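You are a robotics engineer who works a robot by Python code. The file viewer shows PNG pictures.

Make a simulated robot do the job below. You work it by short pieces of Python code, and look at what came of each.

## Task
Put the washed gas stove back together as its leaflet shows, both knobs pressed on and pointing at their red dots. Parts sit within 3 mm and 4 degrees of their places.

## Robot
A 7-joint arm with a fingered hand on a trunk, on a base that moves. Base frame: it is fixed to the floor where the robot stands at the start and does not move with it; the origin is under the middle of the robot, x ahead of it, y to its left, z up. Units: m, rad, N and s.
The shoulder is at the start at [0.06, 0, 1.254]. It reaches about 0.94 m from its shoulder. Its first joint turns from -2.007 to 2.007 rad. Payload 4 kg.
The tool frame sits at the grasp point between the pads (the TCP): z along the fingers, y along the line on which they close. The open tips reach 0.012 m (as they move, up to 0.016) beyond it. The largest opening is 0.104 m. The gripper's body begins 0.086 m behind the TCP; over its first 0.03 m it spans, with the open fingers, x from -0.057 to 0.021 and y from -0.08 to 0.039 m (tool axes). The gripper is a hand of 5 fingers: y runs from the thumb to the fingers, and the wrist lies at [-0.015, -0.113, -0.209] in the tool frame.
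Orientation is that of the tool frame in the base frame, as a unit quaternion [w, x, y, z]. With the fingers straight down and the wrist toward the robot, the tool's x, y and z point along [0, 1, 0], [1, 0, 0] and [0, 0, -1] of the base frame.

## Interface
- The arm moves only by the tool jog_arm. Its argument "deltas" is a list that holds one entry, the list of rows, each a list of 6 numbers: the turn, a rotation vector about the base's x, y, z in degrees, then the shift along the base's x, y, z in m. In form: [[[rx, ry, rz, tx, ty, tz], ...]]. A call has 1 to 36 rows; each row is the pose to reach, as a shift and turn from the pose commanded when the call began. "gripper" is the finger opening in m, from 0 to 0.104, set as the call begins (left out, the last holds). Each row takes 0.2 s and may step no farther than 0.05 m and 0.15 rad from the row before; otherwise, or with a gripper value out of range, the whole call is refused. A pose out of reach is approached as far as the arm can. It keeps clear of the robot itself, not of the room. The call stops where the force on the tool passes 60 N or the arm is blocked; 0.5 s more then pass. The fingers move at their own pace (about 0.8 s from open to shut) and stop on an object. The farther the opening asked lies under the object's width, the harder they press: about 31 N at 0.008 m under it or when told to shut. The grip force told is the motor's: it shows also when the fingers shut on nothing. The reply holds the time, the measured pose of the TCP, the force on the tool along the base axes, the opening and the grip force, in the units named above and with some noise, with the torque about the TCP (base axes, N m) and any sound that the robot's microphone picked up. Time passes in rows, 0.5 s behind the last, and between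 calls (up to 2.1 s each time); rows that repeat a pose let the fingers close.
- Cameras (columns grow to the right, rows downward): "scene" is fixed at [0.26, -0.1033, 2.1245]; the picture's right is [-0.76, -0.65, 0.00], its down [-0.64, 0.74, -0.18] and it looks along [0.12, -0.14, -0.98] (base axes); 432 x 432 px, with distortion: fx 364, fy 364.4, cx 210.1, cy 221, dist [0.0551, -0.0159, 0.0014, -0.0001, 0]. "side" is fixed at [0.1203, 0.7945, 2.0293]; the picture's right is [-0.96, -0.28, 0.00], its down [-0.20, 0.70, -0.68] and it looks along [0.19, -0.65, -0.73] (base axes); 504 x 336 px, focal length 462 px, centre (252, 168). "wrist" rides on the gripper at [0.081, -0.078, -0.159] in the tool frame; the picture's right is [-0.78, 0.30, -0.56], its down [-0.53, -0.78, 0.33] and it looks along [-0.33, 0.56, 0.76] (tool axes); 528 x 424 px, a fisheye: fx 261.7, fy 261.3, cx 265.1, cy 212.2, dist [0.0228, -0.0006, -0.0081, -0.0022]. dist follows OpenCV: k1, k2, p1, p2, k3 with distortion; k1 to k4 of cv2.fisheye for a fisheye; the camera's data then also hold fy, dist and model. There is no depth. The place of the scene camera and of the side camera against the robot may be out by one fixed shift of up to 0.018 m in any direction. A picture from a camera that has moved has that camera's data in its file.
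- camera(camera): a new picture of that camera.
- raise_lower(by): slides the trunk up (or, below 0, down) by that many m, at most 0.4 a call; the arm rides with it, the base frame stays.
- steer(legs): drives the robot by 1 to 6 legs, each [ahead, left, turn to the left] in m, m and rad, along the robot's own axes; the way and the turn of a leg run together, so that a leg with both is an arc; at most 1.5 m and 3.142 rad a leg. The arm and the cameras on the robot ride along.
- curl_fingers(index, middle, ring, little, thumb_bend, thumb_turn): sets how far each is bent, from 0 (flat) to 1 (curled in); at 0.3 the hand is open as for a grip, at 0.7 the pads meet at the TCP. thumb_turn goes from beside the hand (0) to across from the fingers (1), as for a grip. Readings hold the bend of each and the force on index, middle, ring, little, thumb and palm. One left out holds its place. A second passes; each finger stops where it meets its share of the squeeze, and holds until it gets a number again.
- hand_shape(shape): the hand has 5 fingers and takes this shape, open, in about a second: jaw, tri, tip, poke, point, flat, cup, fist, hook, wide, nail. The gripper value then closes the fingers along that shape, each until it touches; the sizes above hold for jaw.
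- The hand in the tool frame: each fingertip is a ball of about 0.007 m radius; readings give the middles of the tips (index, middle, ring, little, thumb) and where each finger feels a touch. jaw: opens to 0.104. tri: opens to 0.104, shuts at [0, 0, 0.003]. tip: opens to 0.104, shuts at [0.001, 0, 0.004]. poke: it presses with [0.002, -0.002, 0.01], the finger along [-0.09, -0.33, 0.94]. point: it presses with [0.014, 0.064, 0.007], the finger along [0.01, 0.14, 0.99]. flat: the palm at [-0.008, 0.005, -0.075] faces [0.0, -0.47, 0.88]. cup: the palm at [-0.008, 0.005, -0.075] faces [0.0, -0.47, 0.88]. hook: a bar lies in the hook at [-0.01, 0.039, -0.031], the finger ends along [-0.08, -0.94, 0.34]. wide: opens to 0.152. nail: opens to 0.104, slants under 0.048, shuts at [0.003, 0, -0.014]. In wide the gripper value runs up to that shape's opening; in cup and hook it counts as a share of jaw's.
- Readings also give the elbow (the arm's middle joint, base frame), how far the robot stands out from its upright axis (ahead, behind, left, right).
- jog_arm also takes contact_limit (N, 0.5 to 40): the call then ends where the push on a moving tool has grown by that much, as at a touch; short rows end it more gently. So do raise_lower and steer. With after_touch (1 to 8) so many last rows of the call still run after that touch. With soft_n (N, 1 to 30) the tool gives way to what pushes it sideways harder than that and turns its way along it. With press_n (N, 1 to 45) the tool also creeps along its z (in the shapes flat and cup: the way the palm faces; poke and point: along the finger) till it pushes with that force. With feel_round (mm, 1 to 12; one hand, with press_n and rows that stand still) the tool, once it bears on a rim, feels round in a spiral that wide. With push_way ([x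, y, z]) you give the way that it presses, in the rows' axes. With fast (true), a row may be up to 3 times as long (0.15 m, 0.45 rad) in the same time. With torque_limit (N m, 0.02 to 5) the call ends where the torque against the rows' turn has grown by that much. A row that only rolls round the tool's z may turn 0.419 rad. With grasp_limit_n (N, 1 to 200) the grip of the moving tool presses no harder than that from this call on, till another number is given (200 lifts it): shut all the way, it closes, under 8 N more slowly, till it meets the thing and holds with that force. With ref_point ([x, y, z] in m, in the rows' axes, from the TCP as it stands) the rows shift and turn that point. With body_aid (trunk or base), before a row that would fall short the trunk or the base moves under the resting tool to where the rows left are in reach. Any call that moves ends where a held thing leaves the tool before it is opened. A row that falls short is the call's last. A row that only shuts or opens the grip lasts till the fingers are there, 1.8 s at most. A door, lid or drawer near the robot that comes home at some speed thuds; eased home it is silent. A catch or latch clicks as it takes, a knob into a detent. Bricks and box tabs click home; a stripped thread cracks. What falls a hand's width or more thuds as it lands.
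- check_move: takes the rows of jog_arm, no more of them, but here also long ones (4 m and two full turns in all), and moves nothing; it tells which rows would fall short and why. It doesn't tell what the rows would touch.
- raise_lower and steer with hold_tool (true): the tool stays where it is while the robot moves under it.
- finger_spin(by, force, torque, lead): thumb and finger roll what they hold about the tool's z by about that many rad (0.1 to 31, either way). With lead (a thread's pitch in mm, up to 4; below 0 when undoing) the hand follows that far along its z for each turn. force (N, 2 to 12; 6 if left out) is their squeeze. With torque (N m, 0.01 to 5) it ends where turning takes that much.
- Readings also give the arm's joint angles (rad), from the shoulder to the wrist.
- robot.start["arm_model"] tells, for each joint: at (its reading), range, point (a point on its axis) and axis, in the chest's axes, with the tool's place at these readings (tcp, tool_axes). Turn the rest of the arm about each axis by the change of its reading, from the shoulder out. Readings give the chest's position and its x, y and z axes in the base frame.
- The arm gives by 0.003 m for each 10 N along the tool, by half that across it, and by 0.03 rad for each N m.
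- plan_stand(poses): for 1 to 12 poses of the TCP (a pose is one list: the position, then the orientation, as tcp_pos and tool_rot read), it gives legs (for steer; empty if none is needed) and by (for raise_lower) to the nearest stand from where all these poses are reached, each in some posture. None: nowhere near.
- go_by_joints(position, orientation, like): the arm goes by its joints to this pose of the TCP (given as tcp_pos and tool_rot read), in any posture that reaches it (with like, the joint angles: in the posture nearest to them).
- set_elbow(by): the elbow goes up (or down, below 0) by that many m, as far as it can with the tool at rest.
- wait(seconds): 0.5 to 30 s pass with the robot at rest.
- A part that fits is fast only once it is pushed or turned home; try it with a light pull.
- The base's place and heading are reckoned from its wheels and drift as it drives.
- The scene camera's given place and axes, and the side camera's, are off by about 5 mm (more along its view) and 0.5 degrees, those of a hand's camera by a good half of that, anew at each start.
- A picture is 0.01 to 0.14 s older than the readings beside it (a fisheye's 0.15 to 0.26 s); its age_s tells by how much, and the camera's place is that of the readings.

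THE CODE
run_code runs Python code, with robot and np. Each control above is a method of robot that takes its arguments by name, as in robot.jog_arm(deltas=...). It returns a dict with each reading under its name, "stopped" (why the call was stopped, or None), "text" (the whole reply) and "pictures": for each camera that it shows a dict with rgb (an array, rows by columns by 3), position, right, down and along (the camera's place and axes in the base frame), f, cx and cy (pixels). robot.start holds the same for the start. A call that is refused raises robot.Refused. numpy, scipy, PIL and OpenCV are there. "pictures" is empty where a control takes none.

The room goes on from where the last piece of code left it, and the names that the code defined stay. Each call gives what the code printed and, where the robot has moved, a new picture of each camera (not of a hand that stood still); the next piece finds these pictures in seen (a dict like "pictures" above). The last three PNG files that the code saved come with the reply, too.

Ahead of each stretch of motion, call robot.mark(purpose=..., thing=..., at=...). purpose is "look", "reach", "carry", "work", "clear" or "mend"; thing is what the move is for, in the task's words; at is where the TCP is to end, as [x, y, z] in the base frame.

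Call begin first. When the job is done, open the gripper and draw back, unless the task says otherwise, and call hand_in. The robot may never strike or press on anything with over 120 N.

Request:
begin()

```text
The code runs in /workdir/runs/start0.
time_s: 0.0
tcp_pos: [-0.0149, -0.4083, 1.1466]
tool_rot: [-0.001, 0.707, 0.707, 0.001]
ft_force: [0.1, -0.5, 0.0]
ft_torque: [0.0, 0.0, 0.0]
grip_width: 0.1037
grip_force: 0.0
shape: jaw
bend: [0.3, 0.3, 0.3, 0.3, 0.3, 0.97]
finger forces: [0.0, 0.0, 0.0, 0.0, 0.0, 0.0]
fingertips: [[0.0057, 0.058, 0.0033], [-0.0109, 0.0592, 0.0044], [-0.0284, 0.0589, -0.0003], [-0.0429, 0.0563, -0.0189], [0.0, -0.058, 0.0022]]
joint angles: [1.459, 0.642, -0.735, 1.655, -2.213, -1.525, 0.663]
elbow: [0.0857, -0.2094, 1.5337]
trunk travel left (down, up): [-0.834, 0.156]
robot x, y, heading: [0.002, -0.0031, -0.0]
stands out: [0.276, 0.276, 0.276, 0.478]
chest position: [-0.0007, -0.0012, 1.2543]
chest axes: [[1.0, 0.0, 0.0003], [0.0, 1.0, 0.0009], [-0.0003, -0.0009, 1.0]]
at 0 s; pictures: scene, wrist, side
```

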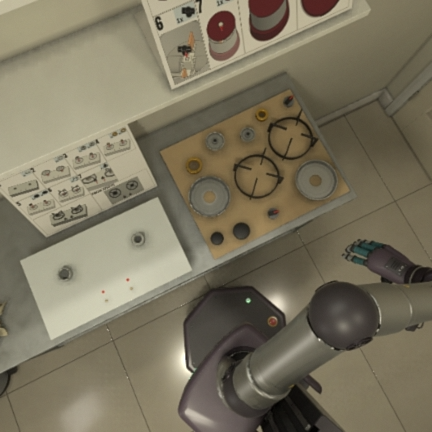

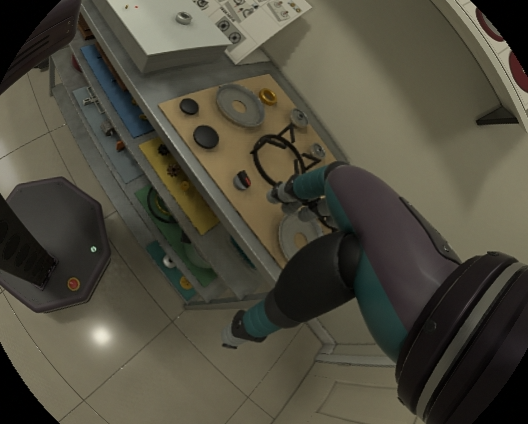

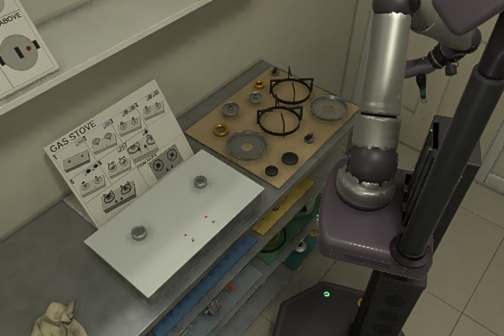

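```python
from PIL import Image
import cv2, os
print(os.getcwd())
print(robot.start.keys())
for k,p in robot.start['pictures'].items():
    print(k,{a:b for a,b in p.items() if a!='rgb'})
print(robot.start['arm_model'])
def up(img,box,s,name):
    x0,y0,x1,y1=box
    c=img[y0:y1,x0:x1]
    Image.fromarray(cv2.resize(c,None,fx=s,fy=s,interpolation=cv2.INTER_CUBIC)).save(name)
P=robot.start['pictures']
up(P['side']['rgb'],(30,70,210,240),6,'a.png')
up(P['scene']['rgb'],(0,100,180,250),6,'b.png')
up(P['scene']['rgb'],(150,70,370,270),5,'c.png')
```

```text
/workdir/runs/start0
dict_keys(['stopped', 'text', 'time_s', 'tcp_pos', 'tool_rot', 'ft_force', 'ft_torque', 'grip_width', 'grip_force', 'shape', 'bend', 'finger forces', 'fingertips', 'joint angles', 'elbow', 'trunk travel left (down, up)', 'robot x, y, heading', 'stands out', 'chest position', 'chest axes', 'pictures', 'arm_model'])
scene {'position': array([ 0.26  , -0.1033,  2.1245]), 'right': array([-0.7575, -0.6529,  0.    ]), 'down': array([-0.642 ,  0.7449, -0.1817]), 'along': array([ 0.1186, -0.1376, -0.9834]), 'f': 364.0, 'cx': 210.1, 'cy': 221.0, 'fy': 364.4, 'dist': array([ 0.0551, -0.0159,  0.0014, -0.0001,  0.    ]), 'model': 'radial', 'age_s': 0.058}
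wrist {'position': array([-0.0939, -0.3286,  1.3054]), 'right': array([ 0.2963, -0.7764,  0.5564]), 'down': array([-0.7768, -0.5348, -0.3326]), 'along': array([ 0.5558, -0.3336, -0.7614]), 'f': 261.7, 'cx': 265.1, 'cy': 212.2, 'fy': 261.3, 'dist': array([ 0.0228, -0.0006, -0.0081, -0.0022]), 'model': 'fisheye', 'age_s': 0.249}
side {'position': array([0.1203, 0.7945, 2.0293]), 'right': array([-0.9611, -0.276 ,  0.    ]), 'down': array([-0.2023,  0.7046, -0.6802]), 'along': array([ 0.1878, -0.6538, -0.733 ]), 'f': 461.6, 'cx': 252.0, 'cy': 168.0, 'age_s': 0.083}
{'at': [1.45857, 0.64158, -0.73391, 1.65457, -2.21238, -1.52612, 0.66235], 'range': [[-1.95477, 1.95477], [-0.31416, 2.70526], [-2.56563, 2.56563], [0.03491, 2.6529], [-2.86234, 2.86234], [-2.00713, 2.00713], [-3.00197, 3.00197]], 'point': [[0.0603, 0.0011, -0.0999], [0.0603, 0.0012, 0.0001], [0.0674, -0.0612, 0.0843], [0.0839, -0.2067, 0.2807], [0.0164, -0.2755, 0.2237], [-0.1271, -0.4218, 0.1025], [-0.085, -0.4218, 0.0466]], 'axis': [[-0.0003, -0.0009, -1.0], [0.9937, 0.1119, -0.0004], [0.0672, -0.5939, 0.8017], [0.7978, -0.4506, -0.4007], [-0.6027, -0.6145, -0.5091], [-0.4909, 0.7885, -0.3706], [0.6016, -0.0009, -0.7988]], 'slides': [False, False, False, False, False, False, False], 'tcp': [-0.0137, -0.407, -0.1068], 'tool_axes': [[0.0005, 1.0, -0.0007], [1.0, -0.0005, -0.0002], [-0.0002, -0.0007, -1.0]]}
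at 0 s; pictures: a.png, b.png, c.png
```

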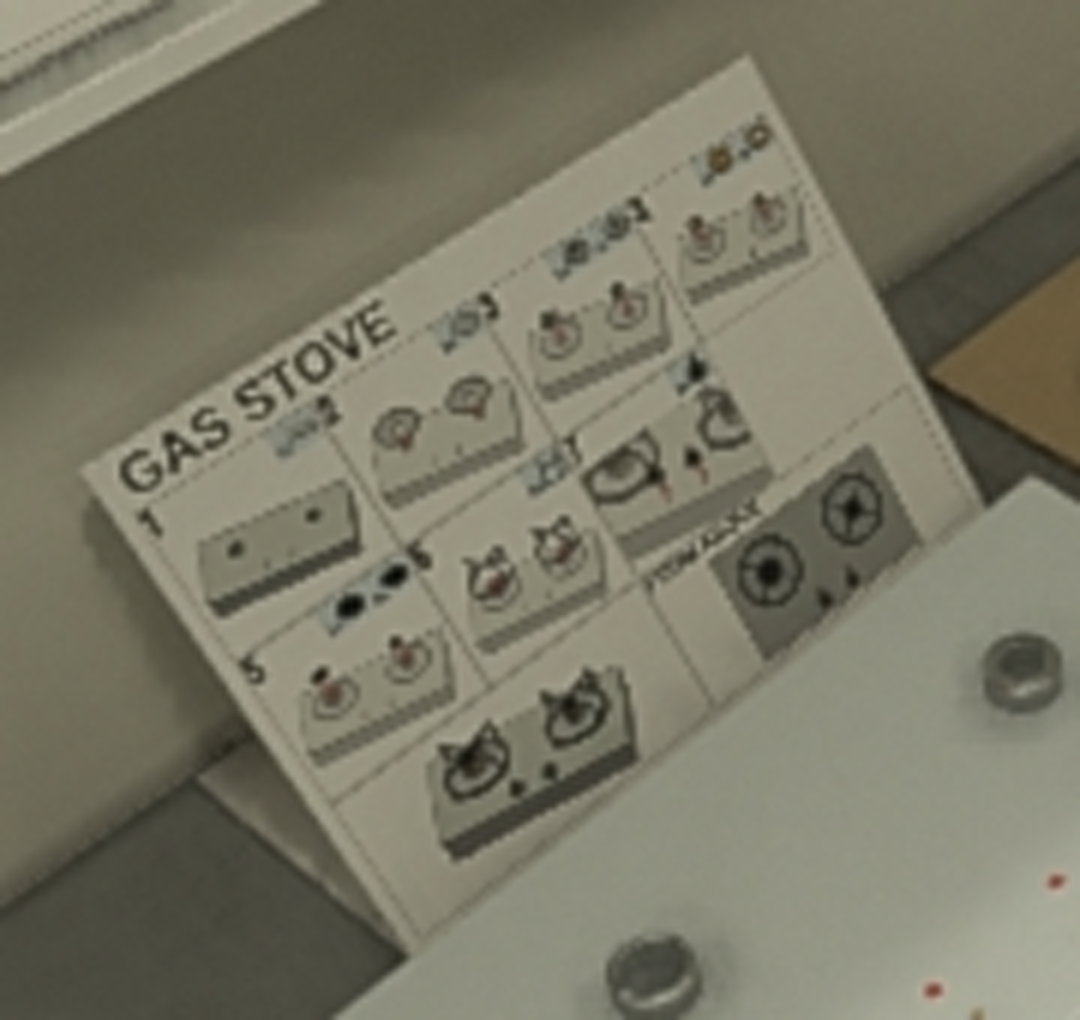

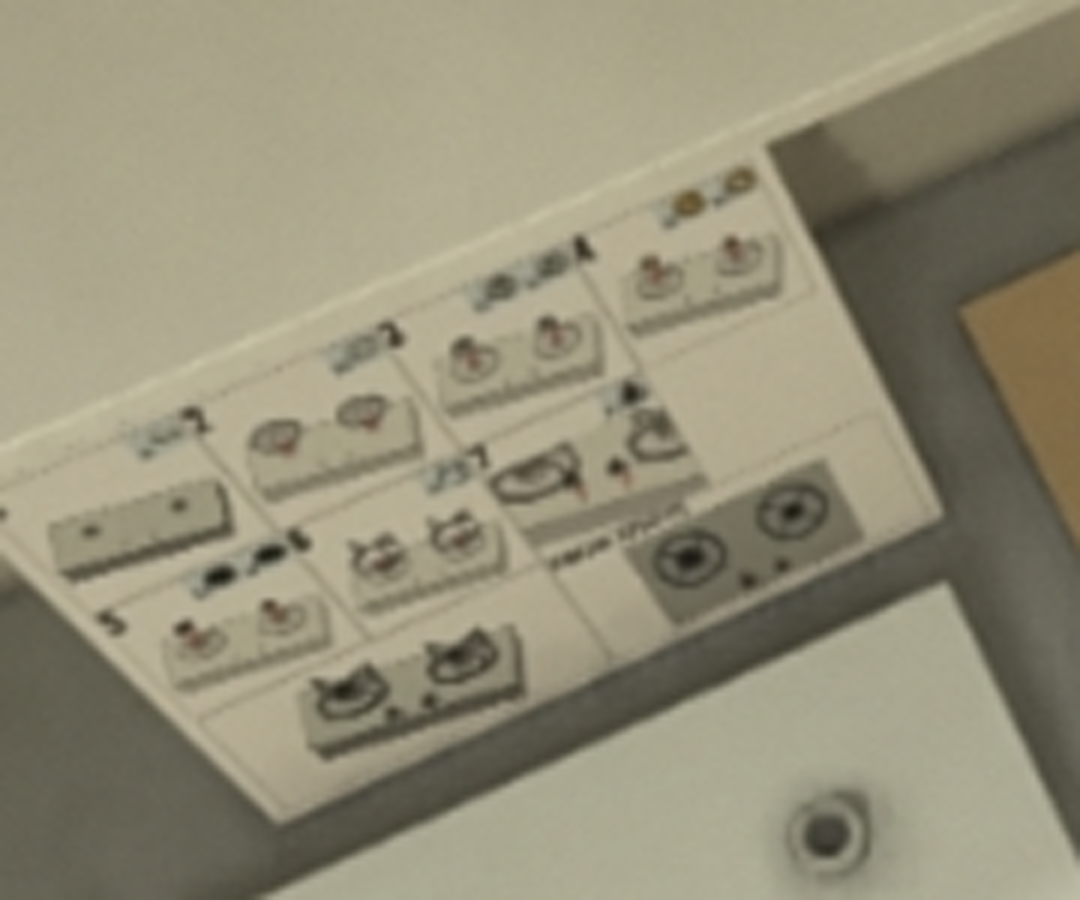

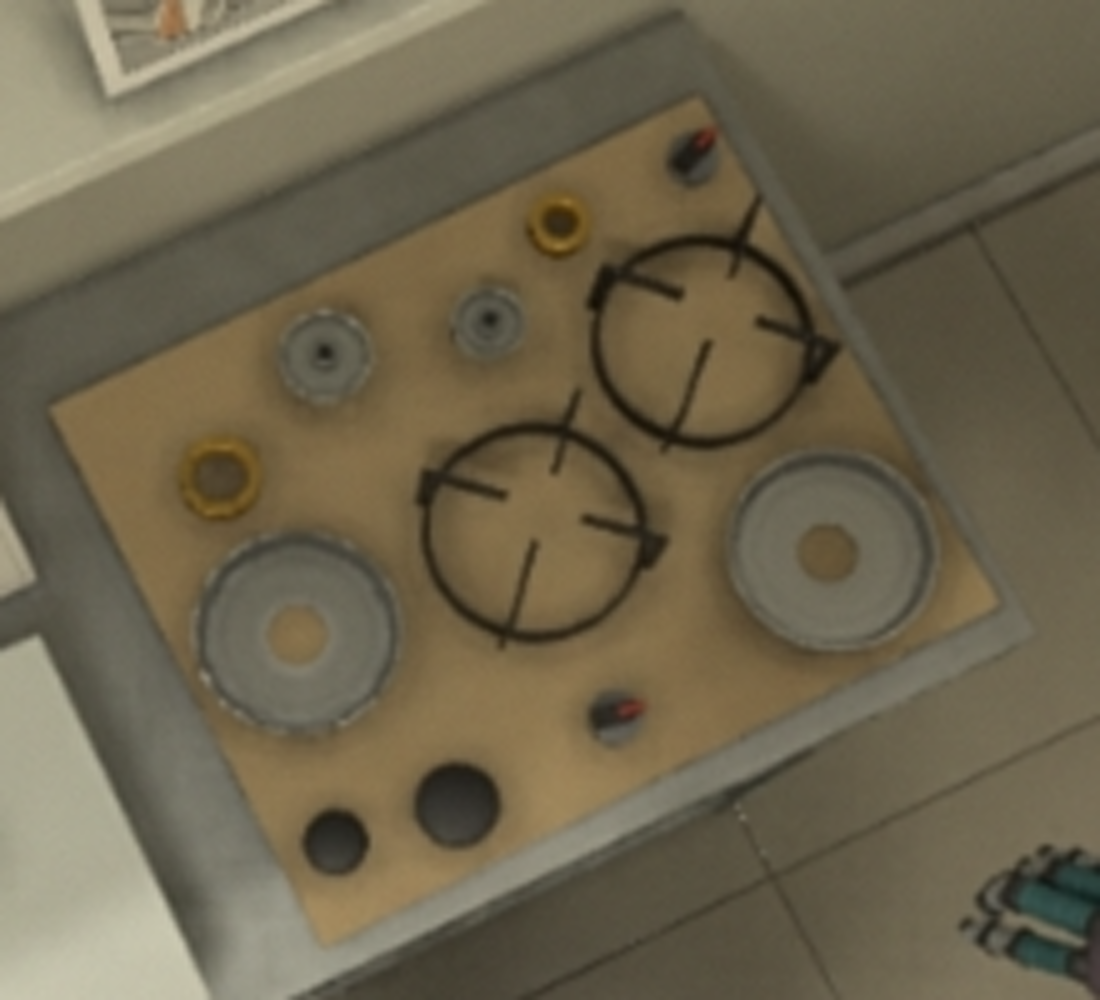

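```python
def avg(cam,n=8):
    ims=[];p=None
    for i in range(n):
        r=robot.camera(camera=cam); p=r['pictures'][cam]; ims.append(p['rgb'].astype(np.float32))
    q=dict(p); q['f32']=np.mean(ims,0); q['rgb']=np.clip(q['f32']+.5,0,255).astype(np.uint8)
    return q
S0=avg('scene',10); D0=avg('side',10); W0=avg('wrist',10)
up(S0['rgb'],(130,0,380,110),5,'a.png')
up(D0['rgb'],(0,0,504,336),3,'b.png')
up(W0['rgb'],(0,0,528,424),2.5,'c.png')
```

```text
at 0 s; pictures: a.png, b.png, c.png
```

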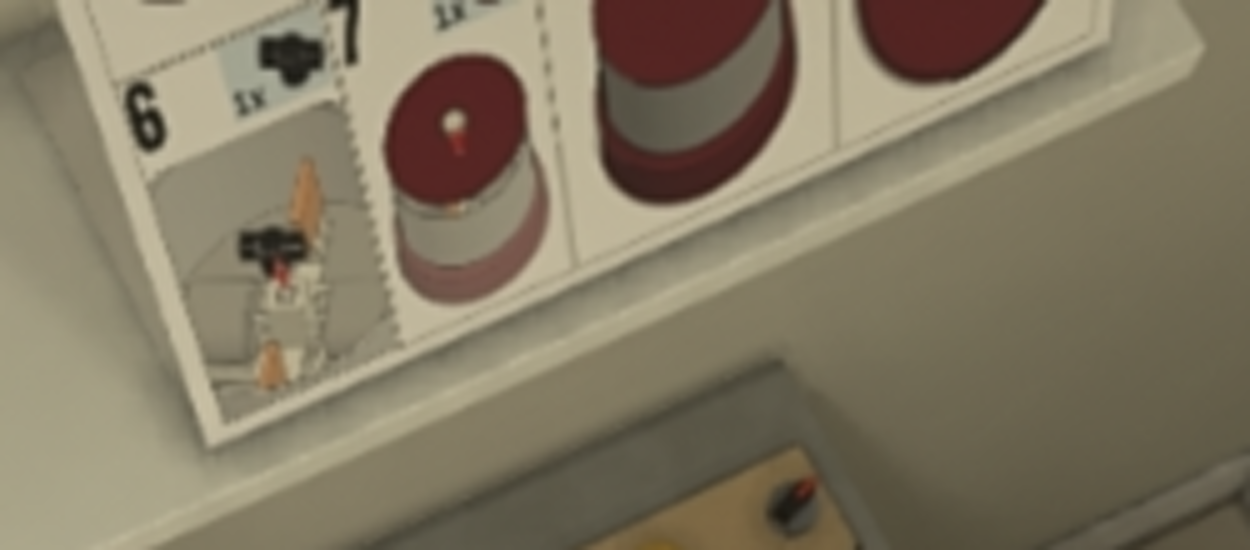

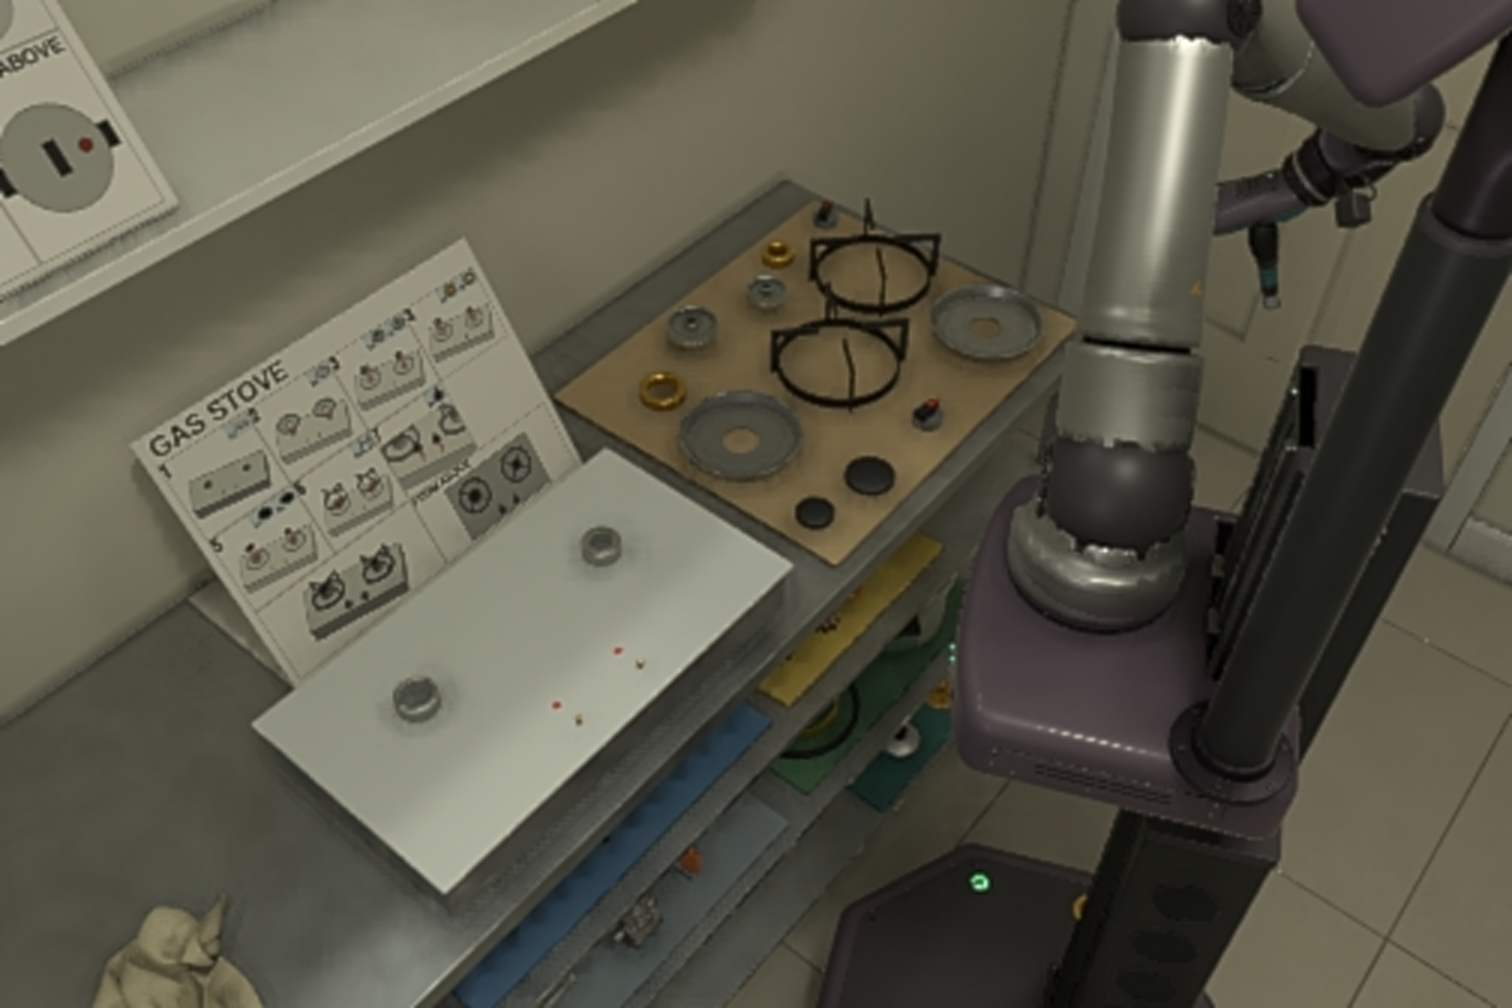

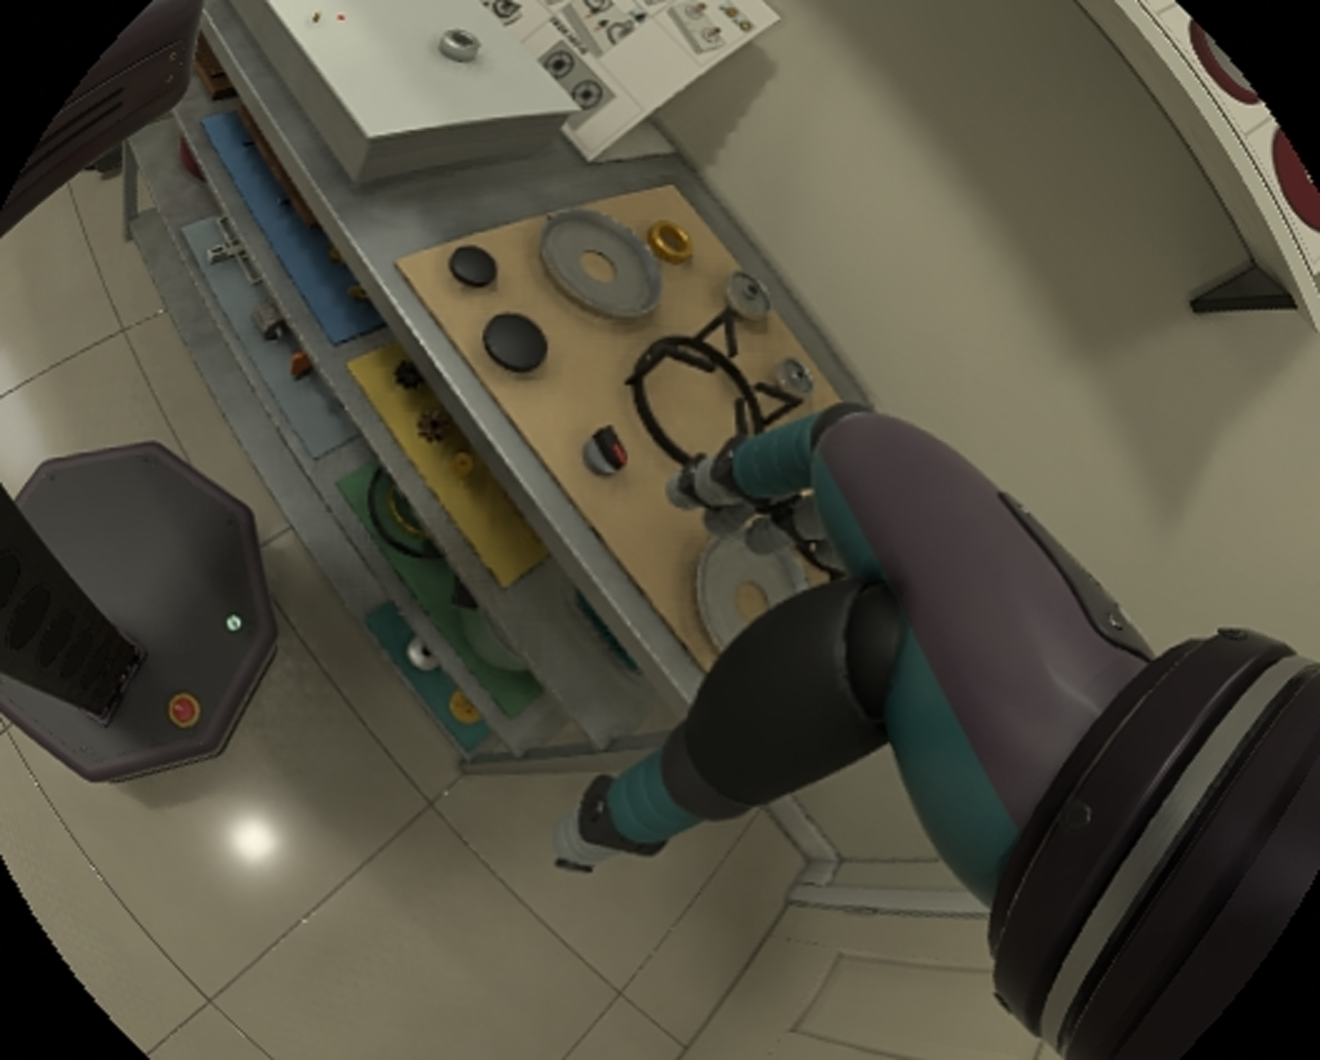

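```python
from scipy.spatial.transform import Rotation as Rot
from scipy.optimize import least_squares
def Rc(p):
    R=np.array([p['right'],p['down'],p['along']],float)
    u,_,vt=np.linalg.svd(R); return u@vt
def proj(p,X):
    X=np.atleast_2d(np.asarray(X,float))
    c=(X-np.asarray(p['position']))@Rc(p).T
    fx=p['f']; fy=p.get('fy',fx); m=p.get('model')
    if m=='fisheye':
        k=p['dist']; r=np.hypot(c[:,0],c[:,1]); th=np.arctan2(r,c[:,2])
        td=th*(1+k[0]*th**2+k[1]*th**4+k[2]*th**6+k[3]*th**8)
        x=td*c[:,0]/np.maximum(r,1e-12); y=td*c[:,1]/np.maximum(r,1e-12)
    else:
        x=c[:,0]/c[:,2]; y=c[:,1]/c[:,2]
        if m=='radial':
            k1,k2,p1,p2,k3=p['dist']; r2=x*x+y*y; g=1+k1*r2+k2*r2**2+k3*r2**3
            x,y=x*g+2*p1*x*y+p2*(r2+2*x*x), y*g+p1*(r2+2*y*y)+2*p2*x*y
    return np.stack([fx*x+p['cx'],fy*y+p['cy']],1)
def ray(p,uv):
    uv=np.atleast_2d(np.asarray(uv,float))
    fx=p['f']; fy=p.get('fy',fx); m=p.get('model')
    xd=(uv[:,0]-p['cx'])/fx; yd=(uv[:,1]-p['cy'])/fy
    if m=='fisheye':
        k=p['dist']; td=np.hypot(xd,yd); th=td.copy()
        for i in range(20):
            f=th*(1+k[0]*th**2+k[1]*th**4+k[2]*th**6+k[3]*th**8)-td
            df=1+3*k[0]*th**2+5*k[1]*th**4+7*k[2]*th**6+9*k[3]*th**8
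            th=th-f/df
        s=np.sin(th)/np.maximum(td,1e-12)
        d=np.stack([xd*s,yd*s,np.cos(th)],1)
    else:
        x,y=xd.copy(),yd.copy()
        if m=='radial':
            k1,k2,p1,p2,k3=p['dist']
            for i in range(20):
                r2=x*x+y*y; g=1+k1*r2+k2*r2**2+k3*r2**3
                x,y=(xd-2*p1*x*y-p2*(r2+2*x*x))/g,(yd-p1*(r2+2*y*y)-2*p2*x*y)/g
        d=np.stack([x,y,np.ones_like(x)],1)
    d=d@Rc(p); return d/np.linalg.norm(d,axis=1,keepdims=True)
def onz(p,uv,z):
    d=ray(p,uv); o=np.asarray(p['position']); t=(z-o[2])/d[:,2]
    return o+d*t[:,None]
def tri(obs):
    A=np.zeros((3,3));b=np.zeros(3)
    for p,uv in obs:
        d=ray(p,uv)[0]; M=np.eye(3)-np.outer(d,d); A+=M; b+=M@np.asarray(p['position'])
    X=np.linalg.solve(A,b)
    return X,[np.round(proj(p,X)[0]-uv,1) for p,uv in obs]
np.set_printoptions(precision=4,suppress=True,linewidth=160)
def px(x,y,box,s): return np.array([box[0]+(x+.5)/s-.5,box[1]+(y+.5)/s-.5])
sc=lambda x,y: px(x,y,(150,70),5)
sd=lambda x,y: px(x,y,(0,0),3)
wr=lambda x,y: px(x,y,(0,0),2.5)
F={
'boardBL':[(S0,sc(50,408)),(D0,sd(556,398)),(W0,wr(672,185))],
'boardFL':[(S0,sc(328,946)),(D0,sd(834,564)),(W0,wr(396,262))],
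'boardFR':[(S0,sc(998,603)),(D0,sd(1078,320))],
'boardBR':[(S0,sc(700,95)),(D0,sd(812,198))],
'stoveBR':[(S0,sc(38,635)),(D0,sd(604,449)),(W0,wr(580,110))],
'stoveFR':[(S0,np.array([191.5,270])),(D0,sd(792,566)),(W0,wr(369,136))],
'stoveFL':[(S0,np.array([50,338])),(D0,sd(445,893))],
'stoveBL':[(S0,np.array([20.5,260.5])),(D0,sd(252,724))],
'cupR':[(S0,np.array([138,239])),(D0,sd(601,541)),(W0,wr(460,40))],
'cupL':[(S0,np.array([65,272.5])),(D0,sd(416,693))],
'capS':[(S0,sc(336,842)),(D0,sd(815,512)),(W0,wr(473,265))],
'capL':[(S0,sc(457,804)),(D0,sd(869,474)),(W0,wr(515,341))],
'trayA':[(S0,sc(297,635)),(D0,sd(741,441)),(W0,wr(598,266))],
'trayB':[(S0,sc(828,552)),(D0,sd(986,327)),(W0,wr(751,600))],
'ringL':[(S0,sc(219,478)),(D0,sd(661,389)),(W0,wr(670,241))],
'ringS':[(S0,sc(558,225)),(D0,sd(777,252))],
'baseL':[(S0,sc(325,353)),(D0,sd(692,325)),(W0,wr(751,291))],
'baseS':[(S0,sc(490,320)),(D0,sd(765,286)),(W0,wr(797,372))],
}
for k,o in F.items():
    X,e=tri(o); X2,e2=tri(o[:2]); print(k,X,e,X2)
up(S0['rgb'],(10,190,210,350),6,'a.png')
up(D0['rgb'],(180,55,365,195),7,'b.png')
up(W0['rgb'],(150,0,350,200),6,'c.png')
```

```text
boardBL [ 0.7165 -0.3564  0.8574] [array([1.2, 1. ]), array([-1.4, -0.3]), array([0.3, 0.1])] [ 0.7169 -0.3572  0.8571]
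boardFL [ 0.3129 -0.1899  0.8557] [array([-0.4,  0.3]), array([0.3, 0.1]), array([0.7, 0.1])] [ 0.3134 -0.1914  0.854 ]
boardFR [ 0.1075 -0.6918  0.8531] [array([0.5, 0.3]), array([-0.5,  0. ])] [ 0.1075 -0.6918  0.8531]
boardBR [ 0.5148 -0.8609  0.8552] [array([0.5, 0.3]), array([-0.5, -0.1])] [ 0.5148 -0.8609  0.8552]
stoveBR [ 0.5907 -0.2164  0.934 ] [array([0.4, 0.5]), array([-0.5,  0.1]), array([ 0.6, -0. ])] [ 0.591  -0.2171  0.9344]
stoveFR [ 0.3427 -0.108   0.9354] [array([0.2, 0.3]), array([-0.3,  0. ]), array([0.4, 0. ])] [ 0.3429 -0.1085  0.935 ]
stoveFL [0.5345 0.3292 0.9386] [array([1. , 0.5]), array([-1.3, -0.3])] [0.5345 0.3292 0.9386]
stoveBL [0.7767 0.223  0.9418] [array([0.4, 0.2]), array([-0.4, -0.1])] [0.7767 0.223  0.9418]
cupR [ 0.5375 -0.0701  0.9533] [array([0.4, 0.4]), array([-0.3,  0.4]), array([ 0.7, -0.2])] [ 0.5377 -0.0705  0.9549]
cupL [0.6387 0.1563 0.9548] [array([0.4, 0.2]), array([-0.5, -0.1])] [0.6387 0.1563 0.9548]
capS [ 0.3525 -0.2478  0.8687] [array([0.3, 0.6]), array([-0.4,  0. ]), array([0.7, 0.1])] [ 0.353  -0.2491  0.8677]
capL [ 0.3063 -0.3232  0.8683] [array([0.2, 0.6]), array([-0.3,  0.2]), array([ 1., -0.])] [ 0.3068 -0.3245  0.8682]
trayA [ 0.4703 -0.3439  0.8602] [array([0.5, 0.7]), array([-0.8, -0.2]), array([0.4, 0.2])] [ 0.4708 -0.3455  0.8584]
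trayB [ 0.2227 -0.6376  0.8591] [array([-0.1,  0.9]), array([-0.8, -0.2]), array([0.8, 0.9])] [ 0.2222 -0.6428  0.8542]
ringL [ 0.588  -0.395   0.8676] [array([0.6, 0.5]), array([-0.6,  0.4]), array([ 0.7, -0.2])] [ 0.5877 -0.3944  0.8707]
ringS [ 0.5257 -0.7046  0.869 ] [array([0.8, 0.5]), array([-0.8, -0.1])] [ 0.5257 -0.7046  0.869 ]
baseL [ 0.5862 -0.5093  0.8841] [array([0.5, 1.2]), array([-1.1, -0.7]), array([0.3, 0.5])] [ 0.5879 -0.5142  0.8777]
baseS [ 0.5134 -0.6031  0.8885] [array([-0.2,  1.1]), array([-0.6,  0. ]), array([1.3, 0.6])] [ 0.5143 -0.6084  0.885 ]
at 0 s; pictures: a.png, b.png, c.png
```

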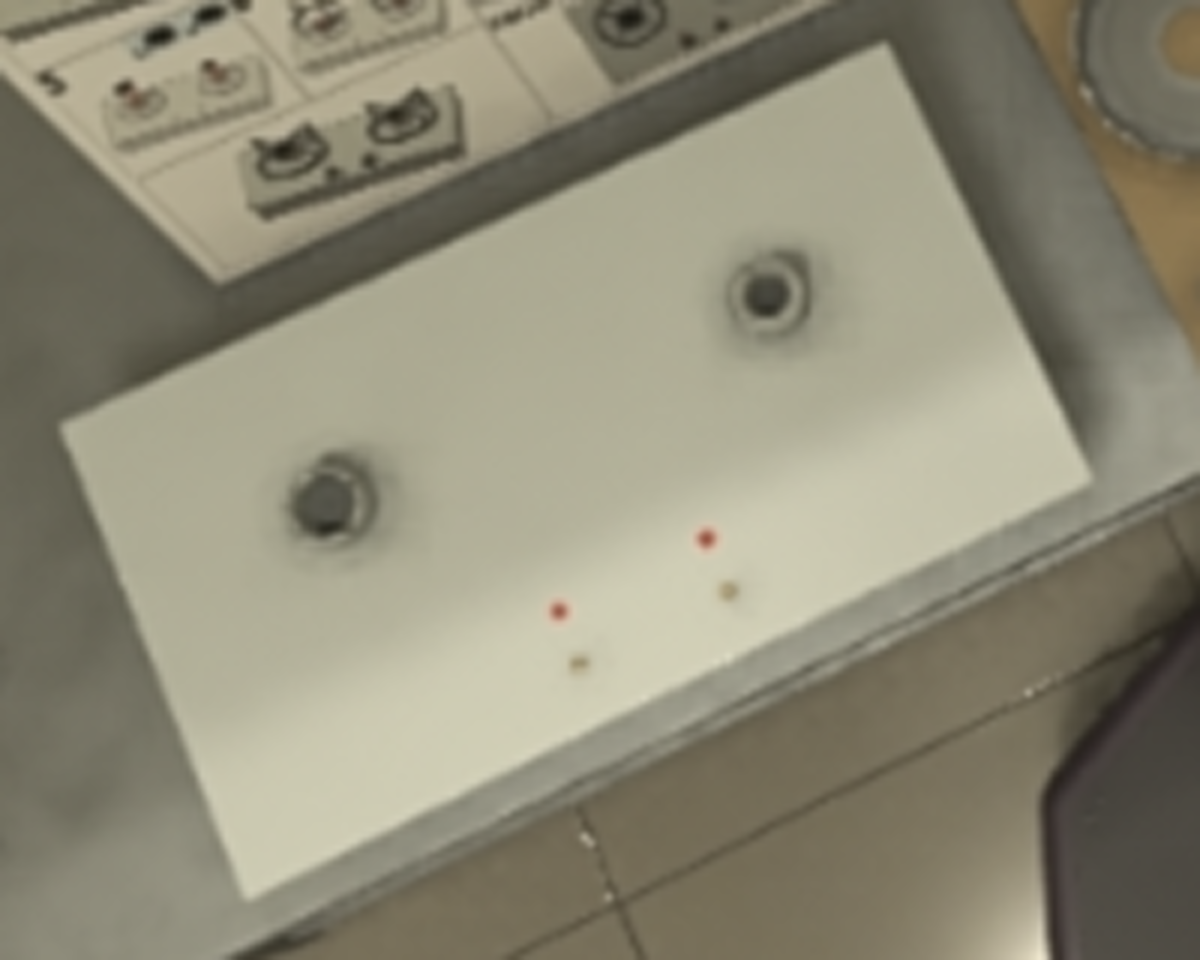

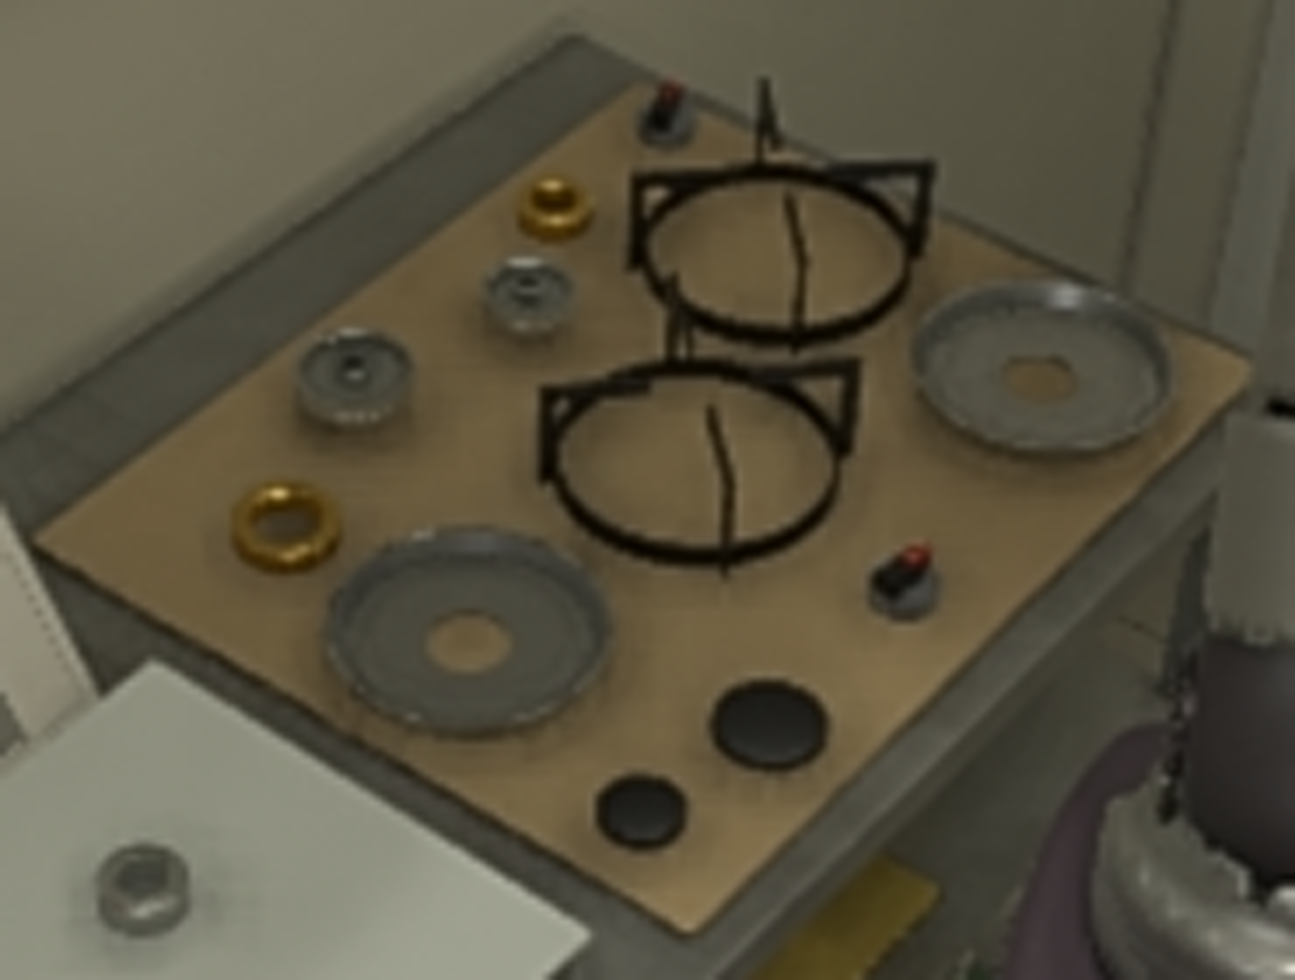

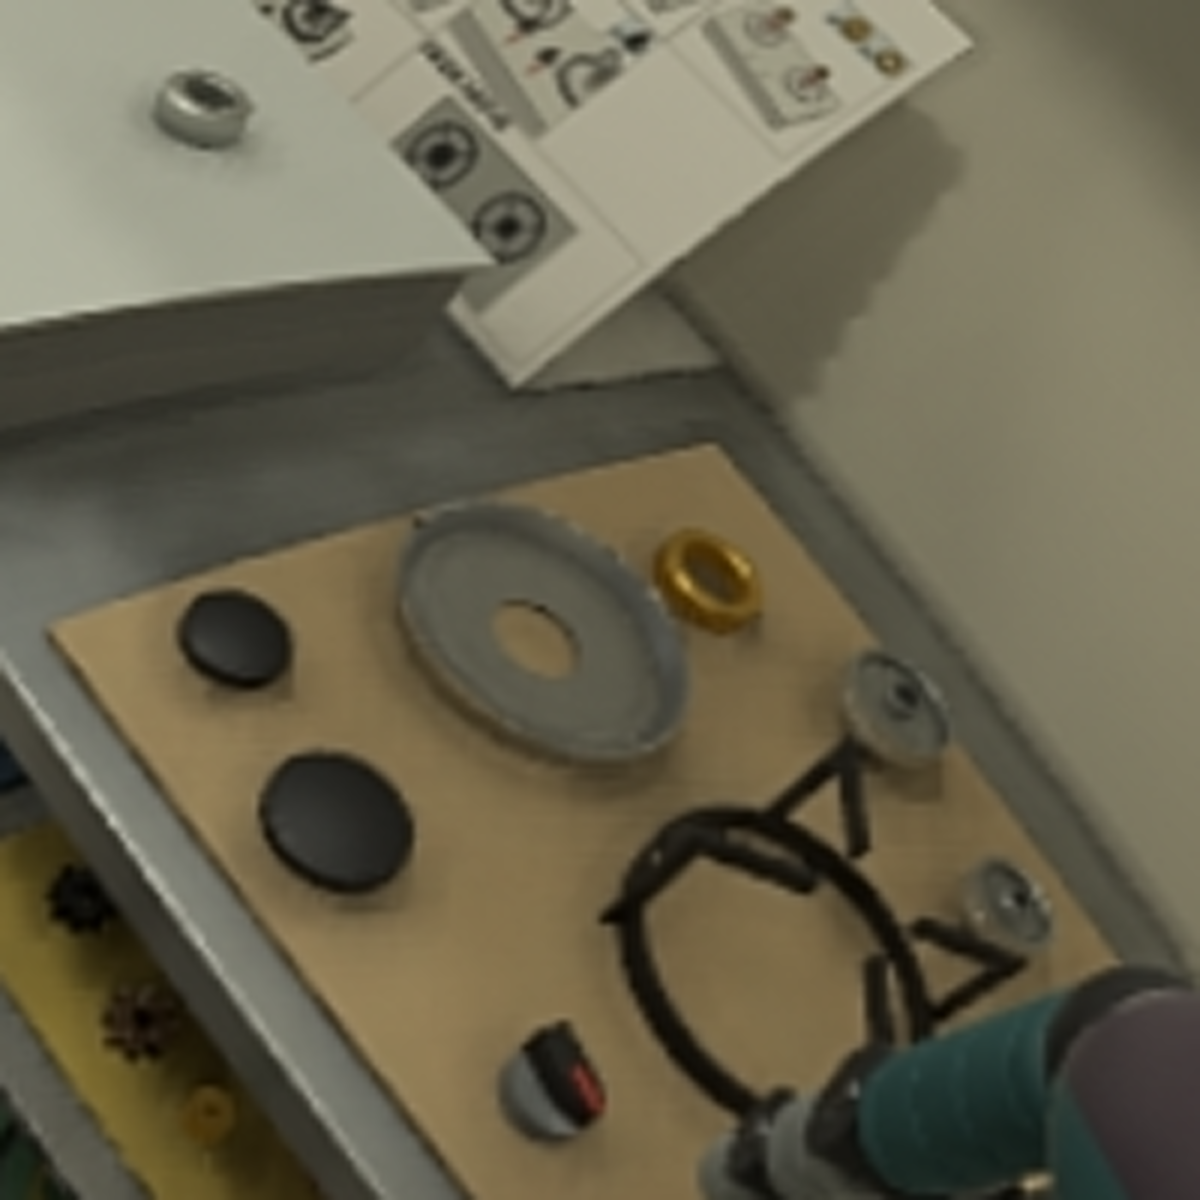

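```python
sdA=lambda x,y: px(x,y,(30,70),6)
scB=lambda x,y: px(x,y,(0,100),6)
wrC=lambda x,y: px(x,y,(150,0),6)
TR,e=tri([(D0,sdA(748,52)),(W0,wrC(972,44))]);print(TR,e)
BR,e=tri([(S0,scB(944,520)),(W0,wrC(514,387))]);print(BR,e)
BL=onz(S0,scB(279,826),BR[2])[0];print(BL)
TL=onz(D0,sdA(80,466),TR[2])[0];print(TL, BL+TR-BR)
def rect(p,O,U,V,w,h,img=None):
    a,b=np.meshgrid((np.arange(w)+.5)/w,(np.arange(h)+.5)/h)
    X=O+a.reshape(-1,1)*U+b.reshape(-1,1)*V
    uv=proj(p,X).astype(np.float32).reshape(h,w,2)
    im=p['f32'] if 'f32' in p else p['rgb'].astype(np.float32)
    return cv2.remap(im,uv[...,0],uv[...,1],cv2.INTER_LANCZOS4)
def sv(im,name,g=1):
    Image.fromarray(np.clip(im*g,0,255).astype(np.uint8)).save(name)
U=BR-BL;V=BR-TR;print(np.linalg.norm(U),np.linalg.norm(V))
w=1300;h=int(w*np.linalg.norm(V)/np.linalg.norm(U))
sv(rect(D0,TR-U,U,V,w,h),'a.png',1.5)
sv(rect(S0,TR-U,U,V,w,h),'b.png',1.3)
sv(rect(W0,TR-U,U,V,w,h),'c.png',1.3)
```

```text
[ 0.7726 -0.3143  1.1177] [array([0. , 0.5]), array([ 0.5, -0.1])]
[ 0.6422 -0.2525  0.8527] [array([-0.,  0.]), array([0., 0.])]
[0.8093 0.1355 0.8527]
[0.9408 0.0672 1.1177] [0.9397 0.0736 1.1177]
0.4224360649930122 0.3017708011926043
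at 0 s; pictures: a.png, b.png, c.png
```

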